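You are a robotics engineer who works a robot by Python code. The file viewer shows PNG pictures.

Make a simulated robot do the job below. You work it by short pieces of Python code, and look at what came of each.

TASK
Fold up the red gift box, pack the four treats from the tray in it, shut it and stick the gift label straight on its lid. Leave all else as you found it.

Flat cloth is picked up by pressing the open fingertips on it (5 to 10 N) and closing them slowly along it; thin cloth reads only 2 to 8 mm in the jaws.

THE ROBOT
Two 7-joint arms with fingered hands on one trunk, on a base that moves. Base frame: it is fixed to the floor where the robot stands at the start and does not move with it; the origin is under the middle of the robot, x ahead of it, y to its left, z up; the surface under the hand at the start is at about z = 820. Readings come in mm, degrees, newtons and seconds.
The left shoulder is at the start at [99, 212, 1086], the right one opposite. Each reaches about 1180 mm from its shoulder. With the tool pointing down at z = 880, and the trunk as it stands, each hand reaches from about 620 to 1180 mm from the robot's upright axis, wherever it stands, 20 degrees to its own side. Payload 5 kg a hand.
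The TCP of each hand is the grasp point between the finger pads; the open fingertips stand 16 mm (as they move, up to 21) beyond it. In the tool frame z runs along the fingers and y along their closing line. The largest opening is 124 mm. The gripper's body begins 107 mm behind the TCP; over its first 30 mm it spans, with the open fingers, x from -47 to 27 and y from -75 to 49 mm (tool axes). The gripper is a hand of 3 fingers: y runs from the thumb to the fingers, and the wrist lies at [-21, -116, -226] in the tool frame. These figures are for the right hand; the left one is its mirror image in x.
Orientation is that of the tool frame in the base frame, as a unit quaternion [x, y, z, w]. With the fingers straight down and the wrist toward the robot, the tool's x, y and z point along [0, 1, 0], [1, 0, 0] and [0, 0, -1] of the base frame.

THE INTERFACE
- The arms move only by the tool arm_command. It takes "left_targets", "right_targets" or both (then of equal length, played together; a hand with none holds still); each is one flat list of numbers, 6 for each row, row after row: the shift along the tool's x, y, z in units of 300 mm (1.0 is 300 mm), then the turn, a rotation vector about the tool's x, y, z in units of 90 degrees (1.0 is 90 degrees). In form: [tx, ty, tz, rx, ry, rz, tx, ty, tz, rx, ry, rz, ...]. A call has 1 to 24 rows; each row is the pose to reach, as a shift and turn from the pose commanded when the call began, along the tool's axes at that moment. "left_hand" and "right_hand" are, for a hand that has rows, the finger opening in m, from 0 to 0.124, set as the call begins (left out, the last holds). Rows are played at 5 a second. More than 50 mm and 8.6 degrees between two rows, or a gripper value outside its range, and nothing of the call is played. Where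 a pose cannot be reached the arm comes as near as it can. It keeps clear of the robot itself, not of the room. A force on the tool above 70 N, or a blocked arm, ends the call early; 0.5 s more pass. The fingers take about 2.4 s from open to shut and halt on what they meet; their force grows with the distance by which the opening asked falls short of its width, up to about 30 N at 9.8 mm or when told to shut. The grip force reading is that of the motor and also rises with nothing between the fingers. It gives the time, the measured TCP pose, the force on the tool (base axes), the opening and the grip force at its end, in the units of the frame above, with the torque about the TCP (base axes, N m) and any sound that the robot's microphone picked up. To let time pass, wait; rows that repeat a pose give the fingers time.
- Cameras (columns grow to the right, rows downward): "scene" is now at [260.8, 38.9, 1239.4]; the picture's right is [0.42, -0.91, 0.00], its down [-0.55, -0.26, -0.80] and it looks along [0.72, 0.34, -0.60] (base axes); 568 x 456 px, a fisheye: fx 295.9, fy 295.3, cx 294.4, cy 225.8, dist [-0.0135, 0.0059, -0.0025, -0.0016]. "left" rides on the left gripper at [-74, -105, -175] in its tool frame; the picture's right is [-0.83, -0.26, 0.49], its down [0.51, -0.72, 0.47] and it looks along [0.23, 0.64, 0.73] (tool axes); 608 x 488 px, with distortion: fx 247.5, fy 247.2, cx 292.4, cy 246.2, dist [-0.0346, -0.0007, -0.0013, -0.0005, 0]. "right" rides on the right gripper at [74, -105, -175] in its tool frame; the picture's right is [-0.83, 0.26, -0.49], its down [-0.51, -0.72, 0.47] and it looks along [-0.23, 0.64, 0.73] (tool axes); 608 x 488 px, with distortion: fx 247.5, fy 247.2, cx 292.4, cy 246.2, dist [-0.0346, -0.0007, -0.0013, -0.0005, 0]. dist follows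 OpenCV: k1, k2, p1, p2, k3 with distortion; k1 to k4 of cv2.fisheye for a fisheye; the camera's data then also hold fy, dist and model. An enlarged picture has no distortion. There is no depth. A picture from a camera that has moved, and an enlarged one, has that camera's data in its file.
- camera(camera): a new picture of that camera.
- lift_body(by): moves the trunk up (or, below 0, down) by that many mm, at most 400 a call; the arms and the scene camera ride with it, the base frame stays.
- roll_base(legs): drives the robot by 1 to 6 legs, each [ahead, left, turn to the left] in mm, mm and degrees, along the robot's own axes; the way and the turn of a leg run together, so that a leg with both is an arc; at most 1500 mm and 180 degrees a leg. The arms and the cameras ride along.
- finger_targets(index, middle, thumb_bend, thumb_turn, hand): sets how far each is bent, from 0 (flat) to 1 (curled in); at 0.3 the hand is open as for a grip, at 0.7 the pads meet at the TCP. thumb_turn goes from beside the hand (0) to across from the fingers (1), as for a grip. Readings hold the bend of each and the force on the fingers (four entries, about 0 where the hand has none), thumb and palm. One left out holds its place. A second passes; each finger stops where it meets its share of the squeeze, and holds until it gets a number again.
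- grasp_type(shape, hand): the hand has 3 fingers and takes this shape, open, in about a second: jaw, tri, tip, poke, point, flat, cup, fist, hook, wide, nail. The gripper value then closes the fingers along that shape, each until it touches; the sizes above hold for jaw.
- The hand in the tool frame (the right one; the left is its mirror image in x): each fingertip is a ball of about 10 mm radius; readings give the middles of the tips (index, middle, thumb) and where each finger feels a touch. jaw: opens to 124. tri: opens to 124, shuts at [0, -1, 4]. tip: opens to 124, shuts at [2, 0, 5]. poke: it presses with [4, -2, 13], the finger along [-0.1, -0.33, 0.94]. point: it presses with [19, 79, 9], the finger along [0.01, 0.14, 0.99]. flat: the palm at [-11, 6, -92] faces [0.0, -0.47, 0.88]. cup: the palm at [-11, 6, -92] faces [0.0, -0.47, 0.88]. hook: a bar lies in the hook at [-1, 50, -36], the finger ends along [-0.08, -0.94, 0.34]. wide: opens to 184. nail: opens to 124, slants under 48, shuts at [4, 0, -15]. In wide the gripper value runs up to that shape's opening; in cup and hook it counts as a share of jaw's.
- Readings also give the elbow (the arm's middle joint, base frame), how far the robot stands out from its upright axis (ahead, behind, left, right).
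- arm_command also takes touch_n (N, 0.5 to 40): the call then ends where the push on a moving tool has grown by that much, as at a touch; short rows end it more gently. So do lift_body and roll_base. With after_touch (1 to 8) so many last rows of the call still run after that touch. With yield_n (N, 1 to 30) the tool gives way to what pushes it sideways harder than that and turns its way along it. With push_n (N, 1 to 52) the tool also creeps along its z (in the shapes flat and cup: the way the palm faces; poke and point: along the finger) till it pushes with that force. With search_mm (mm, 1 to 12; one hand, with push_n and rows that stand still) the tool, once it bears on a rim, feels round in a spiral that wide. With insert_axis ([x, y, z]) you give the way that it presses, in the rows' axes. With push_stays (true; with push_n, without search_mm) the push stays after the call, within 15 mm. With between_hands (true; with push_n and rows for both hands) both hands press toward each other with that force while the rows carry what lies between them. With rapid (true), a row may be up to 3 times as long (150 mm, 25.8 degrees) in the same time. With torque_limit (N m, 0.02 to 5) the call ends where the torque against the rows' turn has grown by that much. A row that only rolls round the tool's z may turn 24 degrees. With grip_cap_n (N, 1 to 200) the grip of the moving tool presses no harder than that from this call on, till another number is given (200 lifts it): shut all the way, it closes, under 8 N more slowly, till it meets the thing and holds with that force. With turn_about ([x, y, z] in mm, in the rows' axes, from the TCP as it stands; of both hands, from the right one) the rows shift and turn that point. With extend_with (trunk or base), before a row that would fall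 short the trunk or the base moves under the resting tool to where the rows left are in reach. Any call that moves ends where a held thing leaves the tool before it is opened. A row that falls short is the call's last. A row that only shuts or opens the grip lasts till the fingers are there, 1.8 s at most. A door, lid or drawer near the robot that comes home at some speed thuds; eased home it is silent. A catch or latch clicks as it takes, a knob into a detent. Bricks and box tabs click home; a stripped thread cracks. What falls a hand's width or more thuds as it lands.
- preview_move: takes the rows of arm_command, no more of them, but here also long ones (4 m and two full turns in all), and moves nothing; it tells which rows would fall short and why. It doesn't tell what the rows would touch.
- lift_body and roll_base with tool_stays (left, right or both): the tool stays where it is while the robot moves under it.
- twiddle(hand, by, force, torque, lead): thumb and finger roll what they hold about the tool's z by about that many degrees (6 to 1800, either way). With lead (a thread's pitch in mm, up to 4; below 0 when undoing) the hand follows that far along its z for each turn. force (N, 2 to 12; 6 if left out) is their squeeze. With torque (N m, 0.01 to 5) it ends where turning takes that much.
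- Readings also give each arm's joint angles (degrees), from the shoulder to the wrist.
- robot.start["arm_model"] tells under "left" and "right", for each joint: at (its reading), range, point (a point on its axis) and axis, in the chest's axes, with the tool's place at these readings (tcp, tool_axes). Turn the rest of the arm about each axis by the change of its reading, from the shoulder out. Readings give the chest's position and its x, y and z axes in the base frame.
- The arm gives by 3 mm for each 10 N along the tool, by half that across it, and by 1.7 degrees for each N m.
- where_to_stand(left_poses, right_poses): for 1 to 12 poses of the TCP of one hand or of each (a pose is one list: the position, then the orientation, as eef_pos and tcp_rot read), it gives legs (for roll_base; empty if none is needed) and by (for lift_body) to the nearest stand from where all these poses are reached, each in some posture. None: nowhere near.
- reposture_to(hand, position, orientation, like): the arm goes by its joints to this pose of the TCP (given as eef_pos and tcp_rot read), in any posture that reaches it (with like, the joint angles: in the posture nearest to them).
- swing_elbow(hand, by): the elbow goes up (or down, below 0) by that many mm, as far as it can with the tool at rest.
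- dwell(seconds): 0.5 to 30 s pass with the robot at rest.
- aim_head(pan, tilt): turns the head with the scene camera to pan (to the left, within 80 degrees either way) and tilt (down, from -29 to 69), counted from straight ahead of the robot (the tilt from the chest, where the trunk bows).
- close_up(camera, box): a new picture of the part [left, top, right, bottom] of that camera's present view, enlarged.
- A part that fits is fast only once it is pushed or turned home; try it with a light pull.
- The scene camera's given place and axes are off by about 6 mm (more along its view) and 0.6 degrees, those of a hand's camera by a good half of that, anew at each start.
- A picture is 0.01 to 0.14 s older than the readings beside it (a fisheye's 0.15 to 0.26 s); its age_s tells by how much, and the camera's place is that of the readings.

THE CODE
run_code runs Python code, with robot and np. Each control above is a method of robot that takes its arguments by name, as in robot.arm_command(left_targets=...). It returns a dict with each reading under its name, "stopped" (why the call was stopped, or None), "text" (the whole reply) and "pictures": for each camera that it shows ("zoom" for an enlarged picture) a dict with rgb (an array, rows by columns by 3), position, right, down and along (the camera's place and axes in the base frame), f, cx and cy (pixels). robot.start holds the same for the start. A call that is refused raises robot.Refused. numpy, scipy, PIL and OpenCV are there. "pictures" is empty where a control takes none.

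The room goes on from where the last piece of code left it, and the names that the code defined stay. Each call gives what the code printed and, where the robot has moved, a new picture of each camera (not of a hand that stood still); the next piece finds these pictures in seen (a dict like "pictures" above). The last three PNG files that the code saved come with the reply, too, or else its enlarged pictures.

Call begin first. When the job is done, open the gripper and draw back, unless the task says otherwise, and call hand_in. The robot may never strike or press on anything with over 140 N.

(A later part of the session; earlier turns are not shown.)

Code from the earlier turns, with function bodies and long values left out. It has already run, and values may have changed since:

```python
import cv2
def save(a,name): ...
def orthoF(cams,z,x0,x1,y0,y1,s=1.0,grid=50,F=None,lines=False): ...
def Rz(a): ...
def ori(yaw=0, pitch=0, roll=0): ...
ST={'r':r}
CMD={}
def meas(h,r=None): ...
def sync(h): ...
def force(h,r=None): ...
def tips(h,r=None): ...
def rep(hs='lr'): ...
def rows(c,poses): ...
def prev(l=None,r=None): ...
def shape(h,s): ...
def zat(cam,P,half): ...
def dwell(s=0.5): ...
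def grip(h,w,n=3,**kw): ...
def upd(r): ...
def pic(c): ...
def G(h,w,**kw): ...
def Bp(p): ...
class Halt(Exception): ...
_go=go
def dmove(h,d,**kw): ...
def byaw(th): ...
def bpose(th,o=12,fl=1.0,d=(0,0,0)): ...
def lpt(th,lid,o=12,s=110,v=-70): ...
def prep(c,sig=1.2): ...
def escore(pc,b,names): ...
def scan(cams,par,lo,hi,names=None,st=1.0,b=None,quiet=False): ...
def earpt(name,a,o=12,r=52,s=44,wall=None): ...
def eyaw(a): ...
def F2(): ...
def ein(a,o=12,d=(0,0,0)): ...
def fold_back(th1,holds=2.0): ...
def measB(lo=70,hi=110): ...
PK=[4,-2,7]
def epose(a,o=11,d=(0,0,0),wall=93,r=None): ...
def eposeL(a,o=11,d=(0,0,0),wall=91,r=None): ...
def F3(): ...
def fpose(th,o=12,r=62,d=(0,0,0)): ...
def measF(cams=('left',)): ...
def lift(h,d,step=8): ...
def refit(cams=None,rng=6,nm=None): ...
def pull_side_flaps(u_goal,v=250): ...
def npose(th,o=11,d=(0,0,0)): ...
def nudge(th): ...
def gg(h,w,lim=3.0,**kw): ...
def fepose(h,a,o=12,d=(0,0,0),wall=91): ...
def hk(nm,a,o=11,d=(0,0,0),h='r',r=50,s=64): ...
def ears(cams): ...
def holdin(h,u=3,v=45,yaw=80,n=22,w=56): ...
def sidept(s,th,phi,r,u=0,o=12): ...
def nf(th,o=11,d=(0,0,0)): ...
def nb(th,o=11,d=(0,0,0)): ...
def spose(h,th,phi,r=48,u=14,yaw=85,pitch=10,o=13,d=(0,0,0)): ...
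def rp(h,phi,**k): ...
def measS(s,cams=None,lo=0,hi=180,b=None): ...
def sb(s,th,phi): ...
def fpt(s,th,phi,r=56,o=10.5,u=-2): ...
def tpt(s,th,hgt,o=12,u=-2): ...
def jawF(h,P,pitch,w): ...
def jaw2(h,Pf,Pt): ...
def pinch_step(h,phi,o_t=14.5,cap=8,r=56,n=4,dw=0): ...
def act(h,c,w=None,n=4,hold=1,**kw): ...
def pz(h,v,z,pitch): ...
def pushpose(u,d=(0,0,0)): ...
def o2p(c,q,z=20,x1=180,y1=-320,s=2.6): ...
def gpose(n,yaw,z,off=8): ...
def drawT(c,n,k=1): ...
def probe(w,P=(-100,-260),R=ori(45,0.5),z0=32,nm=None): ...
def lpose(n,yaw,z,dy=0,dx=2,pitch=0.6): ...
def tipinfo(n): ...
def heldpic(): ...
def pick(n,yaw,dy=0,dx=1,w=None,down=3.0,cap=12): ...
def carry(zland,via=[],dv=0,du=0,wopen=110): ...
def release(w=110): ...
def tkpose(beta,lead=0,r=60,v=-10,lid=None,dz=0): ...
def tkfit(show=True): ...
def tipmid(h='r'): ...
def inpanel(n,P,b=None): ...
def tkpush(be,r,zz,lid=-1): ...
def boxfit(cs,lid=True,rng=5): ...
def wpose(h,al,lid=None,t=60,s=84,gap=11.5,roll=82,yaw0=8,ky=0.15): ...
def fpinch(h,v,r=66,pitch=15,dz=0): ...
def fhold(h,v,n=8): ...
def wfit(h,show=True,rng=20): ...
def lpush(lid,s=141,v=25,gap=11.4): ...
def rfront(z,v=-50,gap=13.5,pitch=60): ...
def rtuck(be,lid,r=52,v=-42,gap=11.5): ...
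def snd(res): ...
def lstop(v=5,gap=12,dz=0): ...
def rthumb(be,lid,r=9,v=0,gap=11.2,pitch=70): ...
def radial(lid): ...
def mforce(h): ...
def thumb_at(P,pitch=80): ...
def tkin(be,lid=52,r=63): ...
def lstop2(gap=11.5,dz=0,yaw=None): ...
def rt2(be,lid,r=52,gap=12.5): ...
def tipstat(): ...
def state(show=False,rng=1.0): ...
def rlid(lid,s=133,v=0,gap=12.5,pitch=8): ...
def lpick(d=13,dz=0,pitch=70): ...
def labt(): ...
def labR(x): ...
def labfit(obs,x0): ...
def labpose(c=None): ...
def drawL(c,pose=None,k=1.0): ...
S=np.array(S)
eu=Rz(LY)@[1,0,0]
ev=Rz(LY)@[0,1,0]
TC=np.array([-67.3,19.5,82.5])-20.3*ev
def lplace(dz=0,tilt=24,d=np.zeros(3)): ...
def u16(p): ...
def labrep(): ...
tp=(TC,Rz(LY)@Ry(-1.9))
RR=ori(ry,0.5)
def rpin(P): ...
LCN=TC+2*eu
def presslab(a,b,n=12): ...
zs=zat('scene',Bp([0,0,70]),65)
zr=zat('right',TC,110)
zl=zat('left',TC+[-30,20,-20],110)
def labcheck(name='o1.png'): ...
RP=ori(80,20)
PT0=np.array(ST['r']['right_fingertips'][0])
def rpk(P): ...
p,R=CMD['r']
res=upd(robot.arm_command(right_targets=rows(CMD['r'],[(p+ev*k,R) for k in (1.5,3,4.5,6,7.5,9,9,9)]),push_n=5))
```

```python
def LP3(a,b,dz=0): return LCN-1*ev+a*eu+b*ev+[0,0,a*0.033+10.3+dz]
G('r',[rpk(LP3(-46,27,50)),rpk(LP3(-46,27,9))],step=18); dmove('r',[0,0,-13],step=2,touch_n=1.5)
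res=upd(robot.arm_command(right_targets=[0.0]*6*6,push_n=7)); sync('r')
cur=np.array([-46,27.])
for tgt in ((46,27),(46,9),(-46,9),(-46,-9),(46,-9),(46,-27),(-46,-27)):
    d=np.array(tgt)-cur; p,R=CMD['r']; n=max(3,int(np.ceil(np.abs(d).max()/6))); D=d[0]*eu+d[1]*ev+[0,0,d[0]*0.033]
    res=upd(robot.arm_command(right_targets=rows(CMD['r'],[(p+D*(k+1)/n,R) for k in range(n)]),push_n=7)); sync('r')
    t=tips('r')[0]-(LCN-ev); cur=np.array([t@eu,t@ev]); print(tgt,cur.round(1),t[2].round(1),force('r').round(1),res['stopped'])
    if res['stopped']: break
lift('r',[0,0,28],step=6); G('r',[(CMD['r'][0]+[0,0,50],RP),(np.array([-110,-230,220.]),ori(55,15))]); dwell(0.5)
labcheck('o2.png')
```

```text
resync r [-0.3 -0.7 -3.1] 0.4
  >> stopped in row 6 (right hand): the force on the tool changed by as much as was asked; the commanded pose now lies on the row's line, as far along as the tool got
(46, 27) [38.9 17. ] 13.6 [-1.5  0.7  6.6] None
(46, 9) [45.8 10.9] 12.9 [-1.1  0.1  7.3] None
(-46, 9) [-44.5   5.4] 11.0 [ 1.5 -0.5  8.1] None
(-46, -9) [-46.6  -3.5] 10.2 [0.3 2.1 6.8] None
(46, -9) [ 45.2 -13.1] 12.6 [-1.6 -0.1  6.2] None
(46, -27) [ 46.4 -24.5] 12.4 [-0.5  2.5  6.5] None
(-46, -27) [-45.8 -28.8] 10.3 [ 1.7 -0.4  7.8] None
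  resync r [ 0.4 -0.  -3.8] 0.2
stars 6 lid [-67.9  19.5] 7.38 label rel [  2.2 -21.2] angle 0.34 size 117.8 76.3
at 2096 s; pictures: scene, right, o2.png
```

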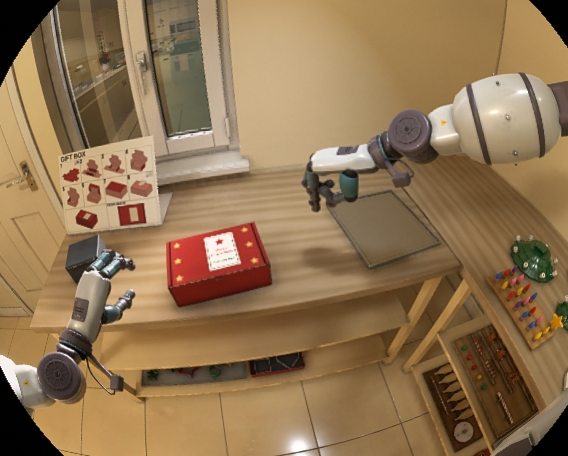

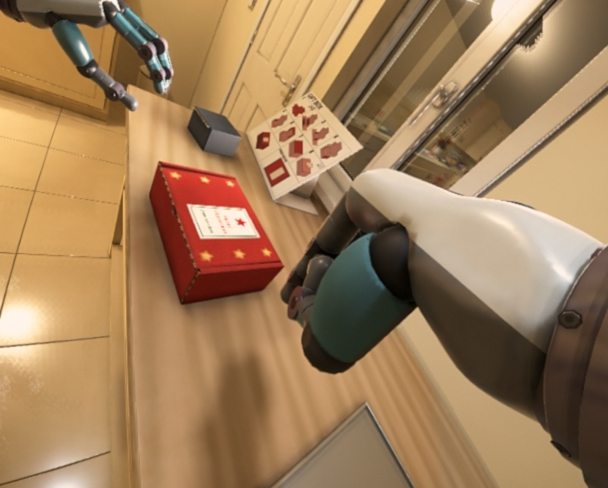

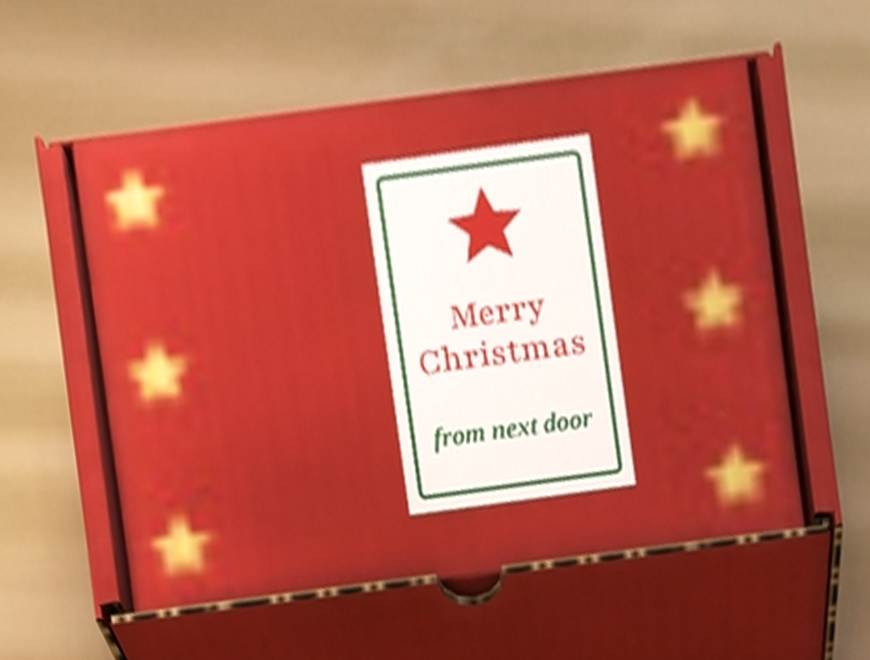

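```python
shape('r','jaw'); dwell(1.0); grip('r',120,n=4,grip_cap_n=200); grip('l',120,n=8,grip_cap_n=200)
rw=(np.array([-170,-330,260.]),ori(30,15)); lw=(np.array([-230,290,260.]),ori(-15,25))
print(prev(r=rw),prev(l=lw))
G('r',rw); G('l',lw)
dwell(30); dwell(30); rep()
labcheck('o2.png')
zl=zat('left',Bp([0,0,60]),80); zr=zat('right',Bp([0,0,60]),80); save(np.hstack([zl['rgb'],zr['rgb']]),'o3.png')
s=pic('scene'); save(orthoF(s,3,-260,330,-680,640,s=0.95),'o1.png')
```

```text
every row is in reach
right fingertips at the last pose, as now bent (base frame): [[837.0, -244.0, 1090.0], [858.0, -256.0, 1092.0], [754.0, -346.0, 1059.0]] every row is in reach
left fingertips at the last pose, as now bent (base frame): [[623.0, 272.0, 1104.0], [623.0, 297.0, 1104.0], [494.0, 276.0, 1048.0]]
l t 2170.6 p [-230.6  291.   259.6] ypr [-14.8  25.   -0.1] F [ 0.1  0.4 -1.6] w 116.1 ff [0.1, 0.0, 0.0, 0.1, 0.1, 0.0] tips [[-170.2, 265.8, 283.8], [-162.2, 289.5, 284.9], [-292.3, 307.6, 227.4]]
r t 2170.6 p [-169.8 -331.5  258.7] ypr [30.3 14.7  0.2] F [ 0.1 -0.8 -0.1] w 114.6 ff [0.0, 0.0, 0.1, 0.0, 0.0, 0.2] tips [[-118.8, -292.4, 268.9], [-102.2, -309.3, 271.8], [-229.3, -366.3, 238.9]]
stars 6 lid [-67.8  19.9] 7.34 label rel [  2.2 -21.2] angle 0.43 size 117.6 76.3
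at 2171 s; pictures: scene, right, left, o2.png, o3.png, o1.png
```

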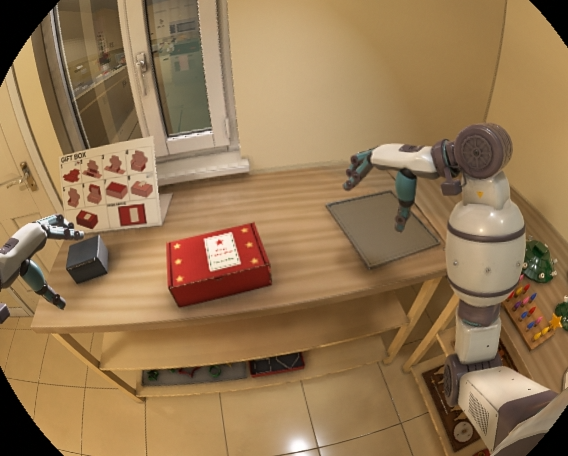

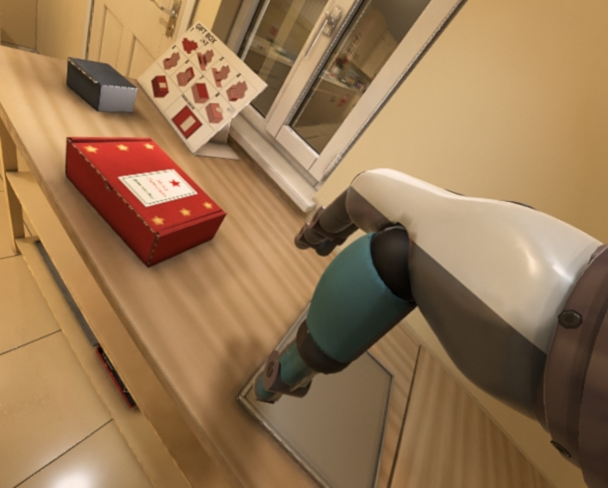

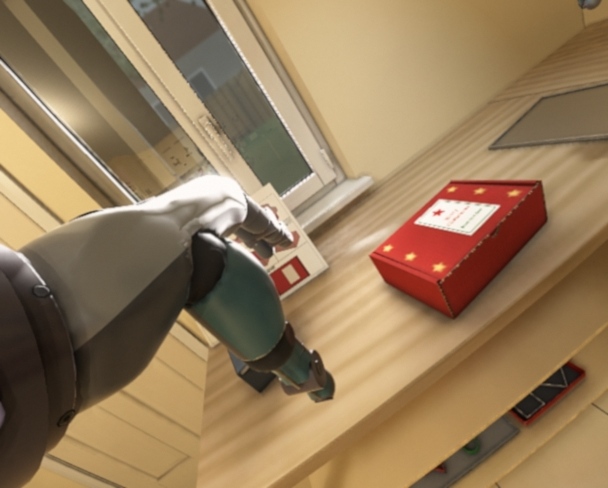

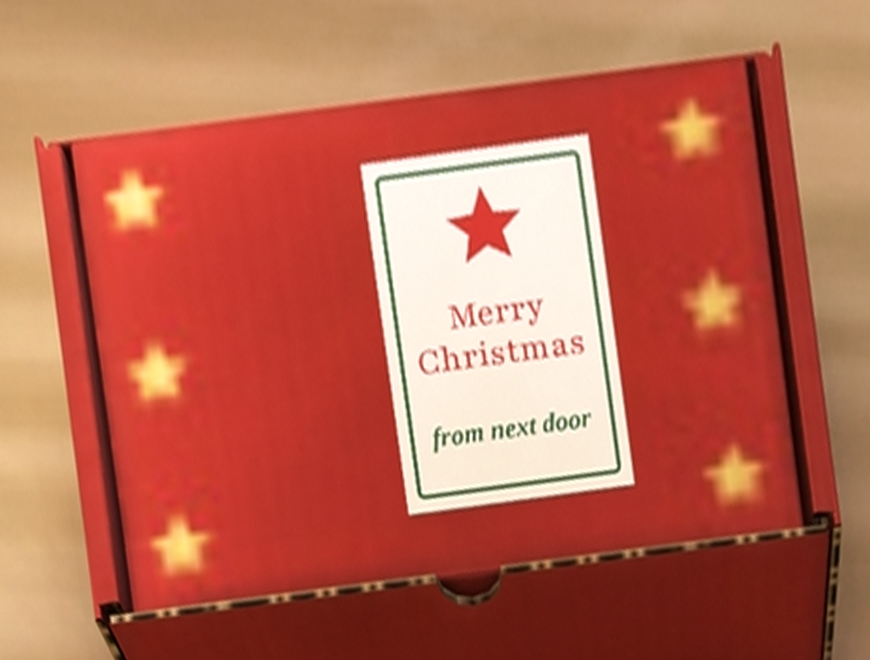

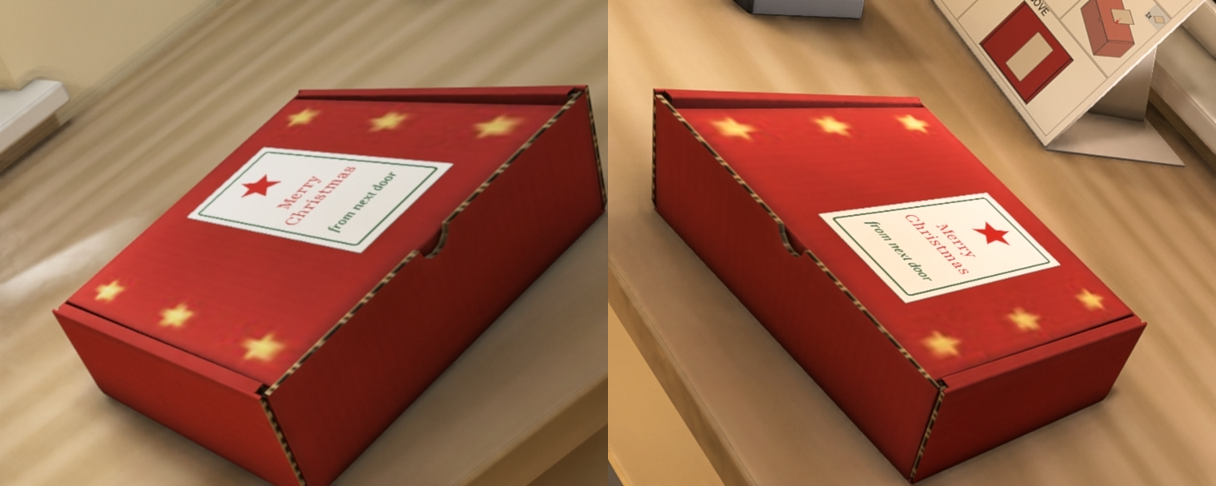

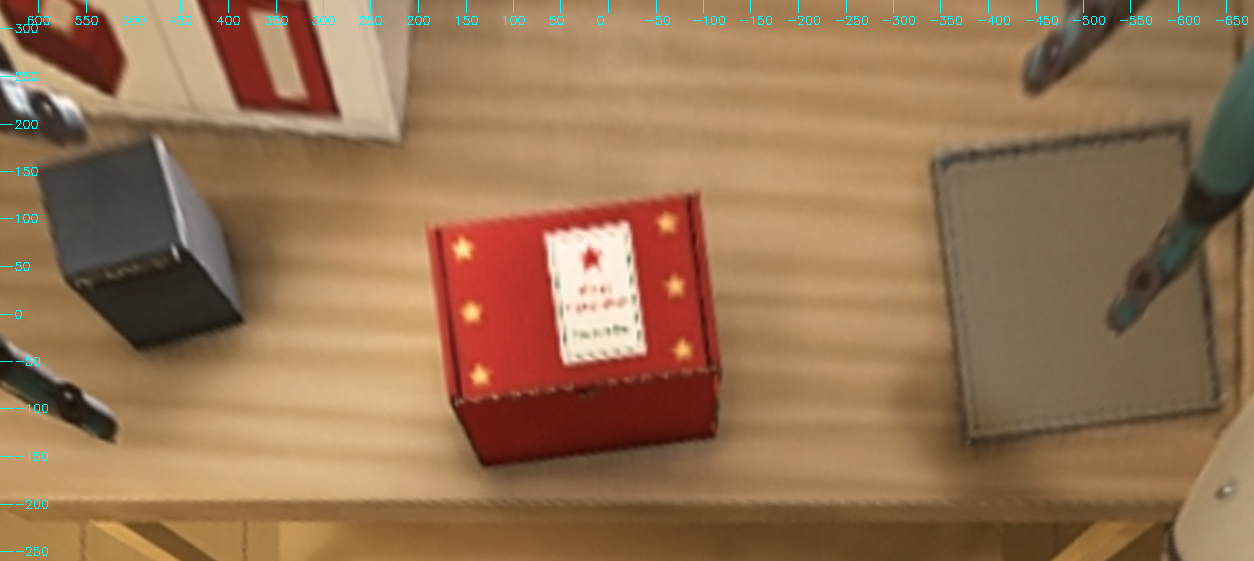

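Request:
hand_in()

```text
Handed in.
```

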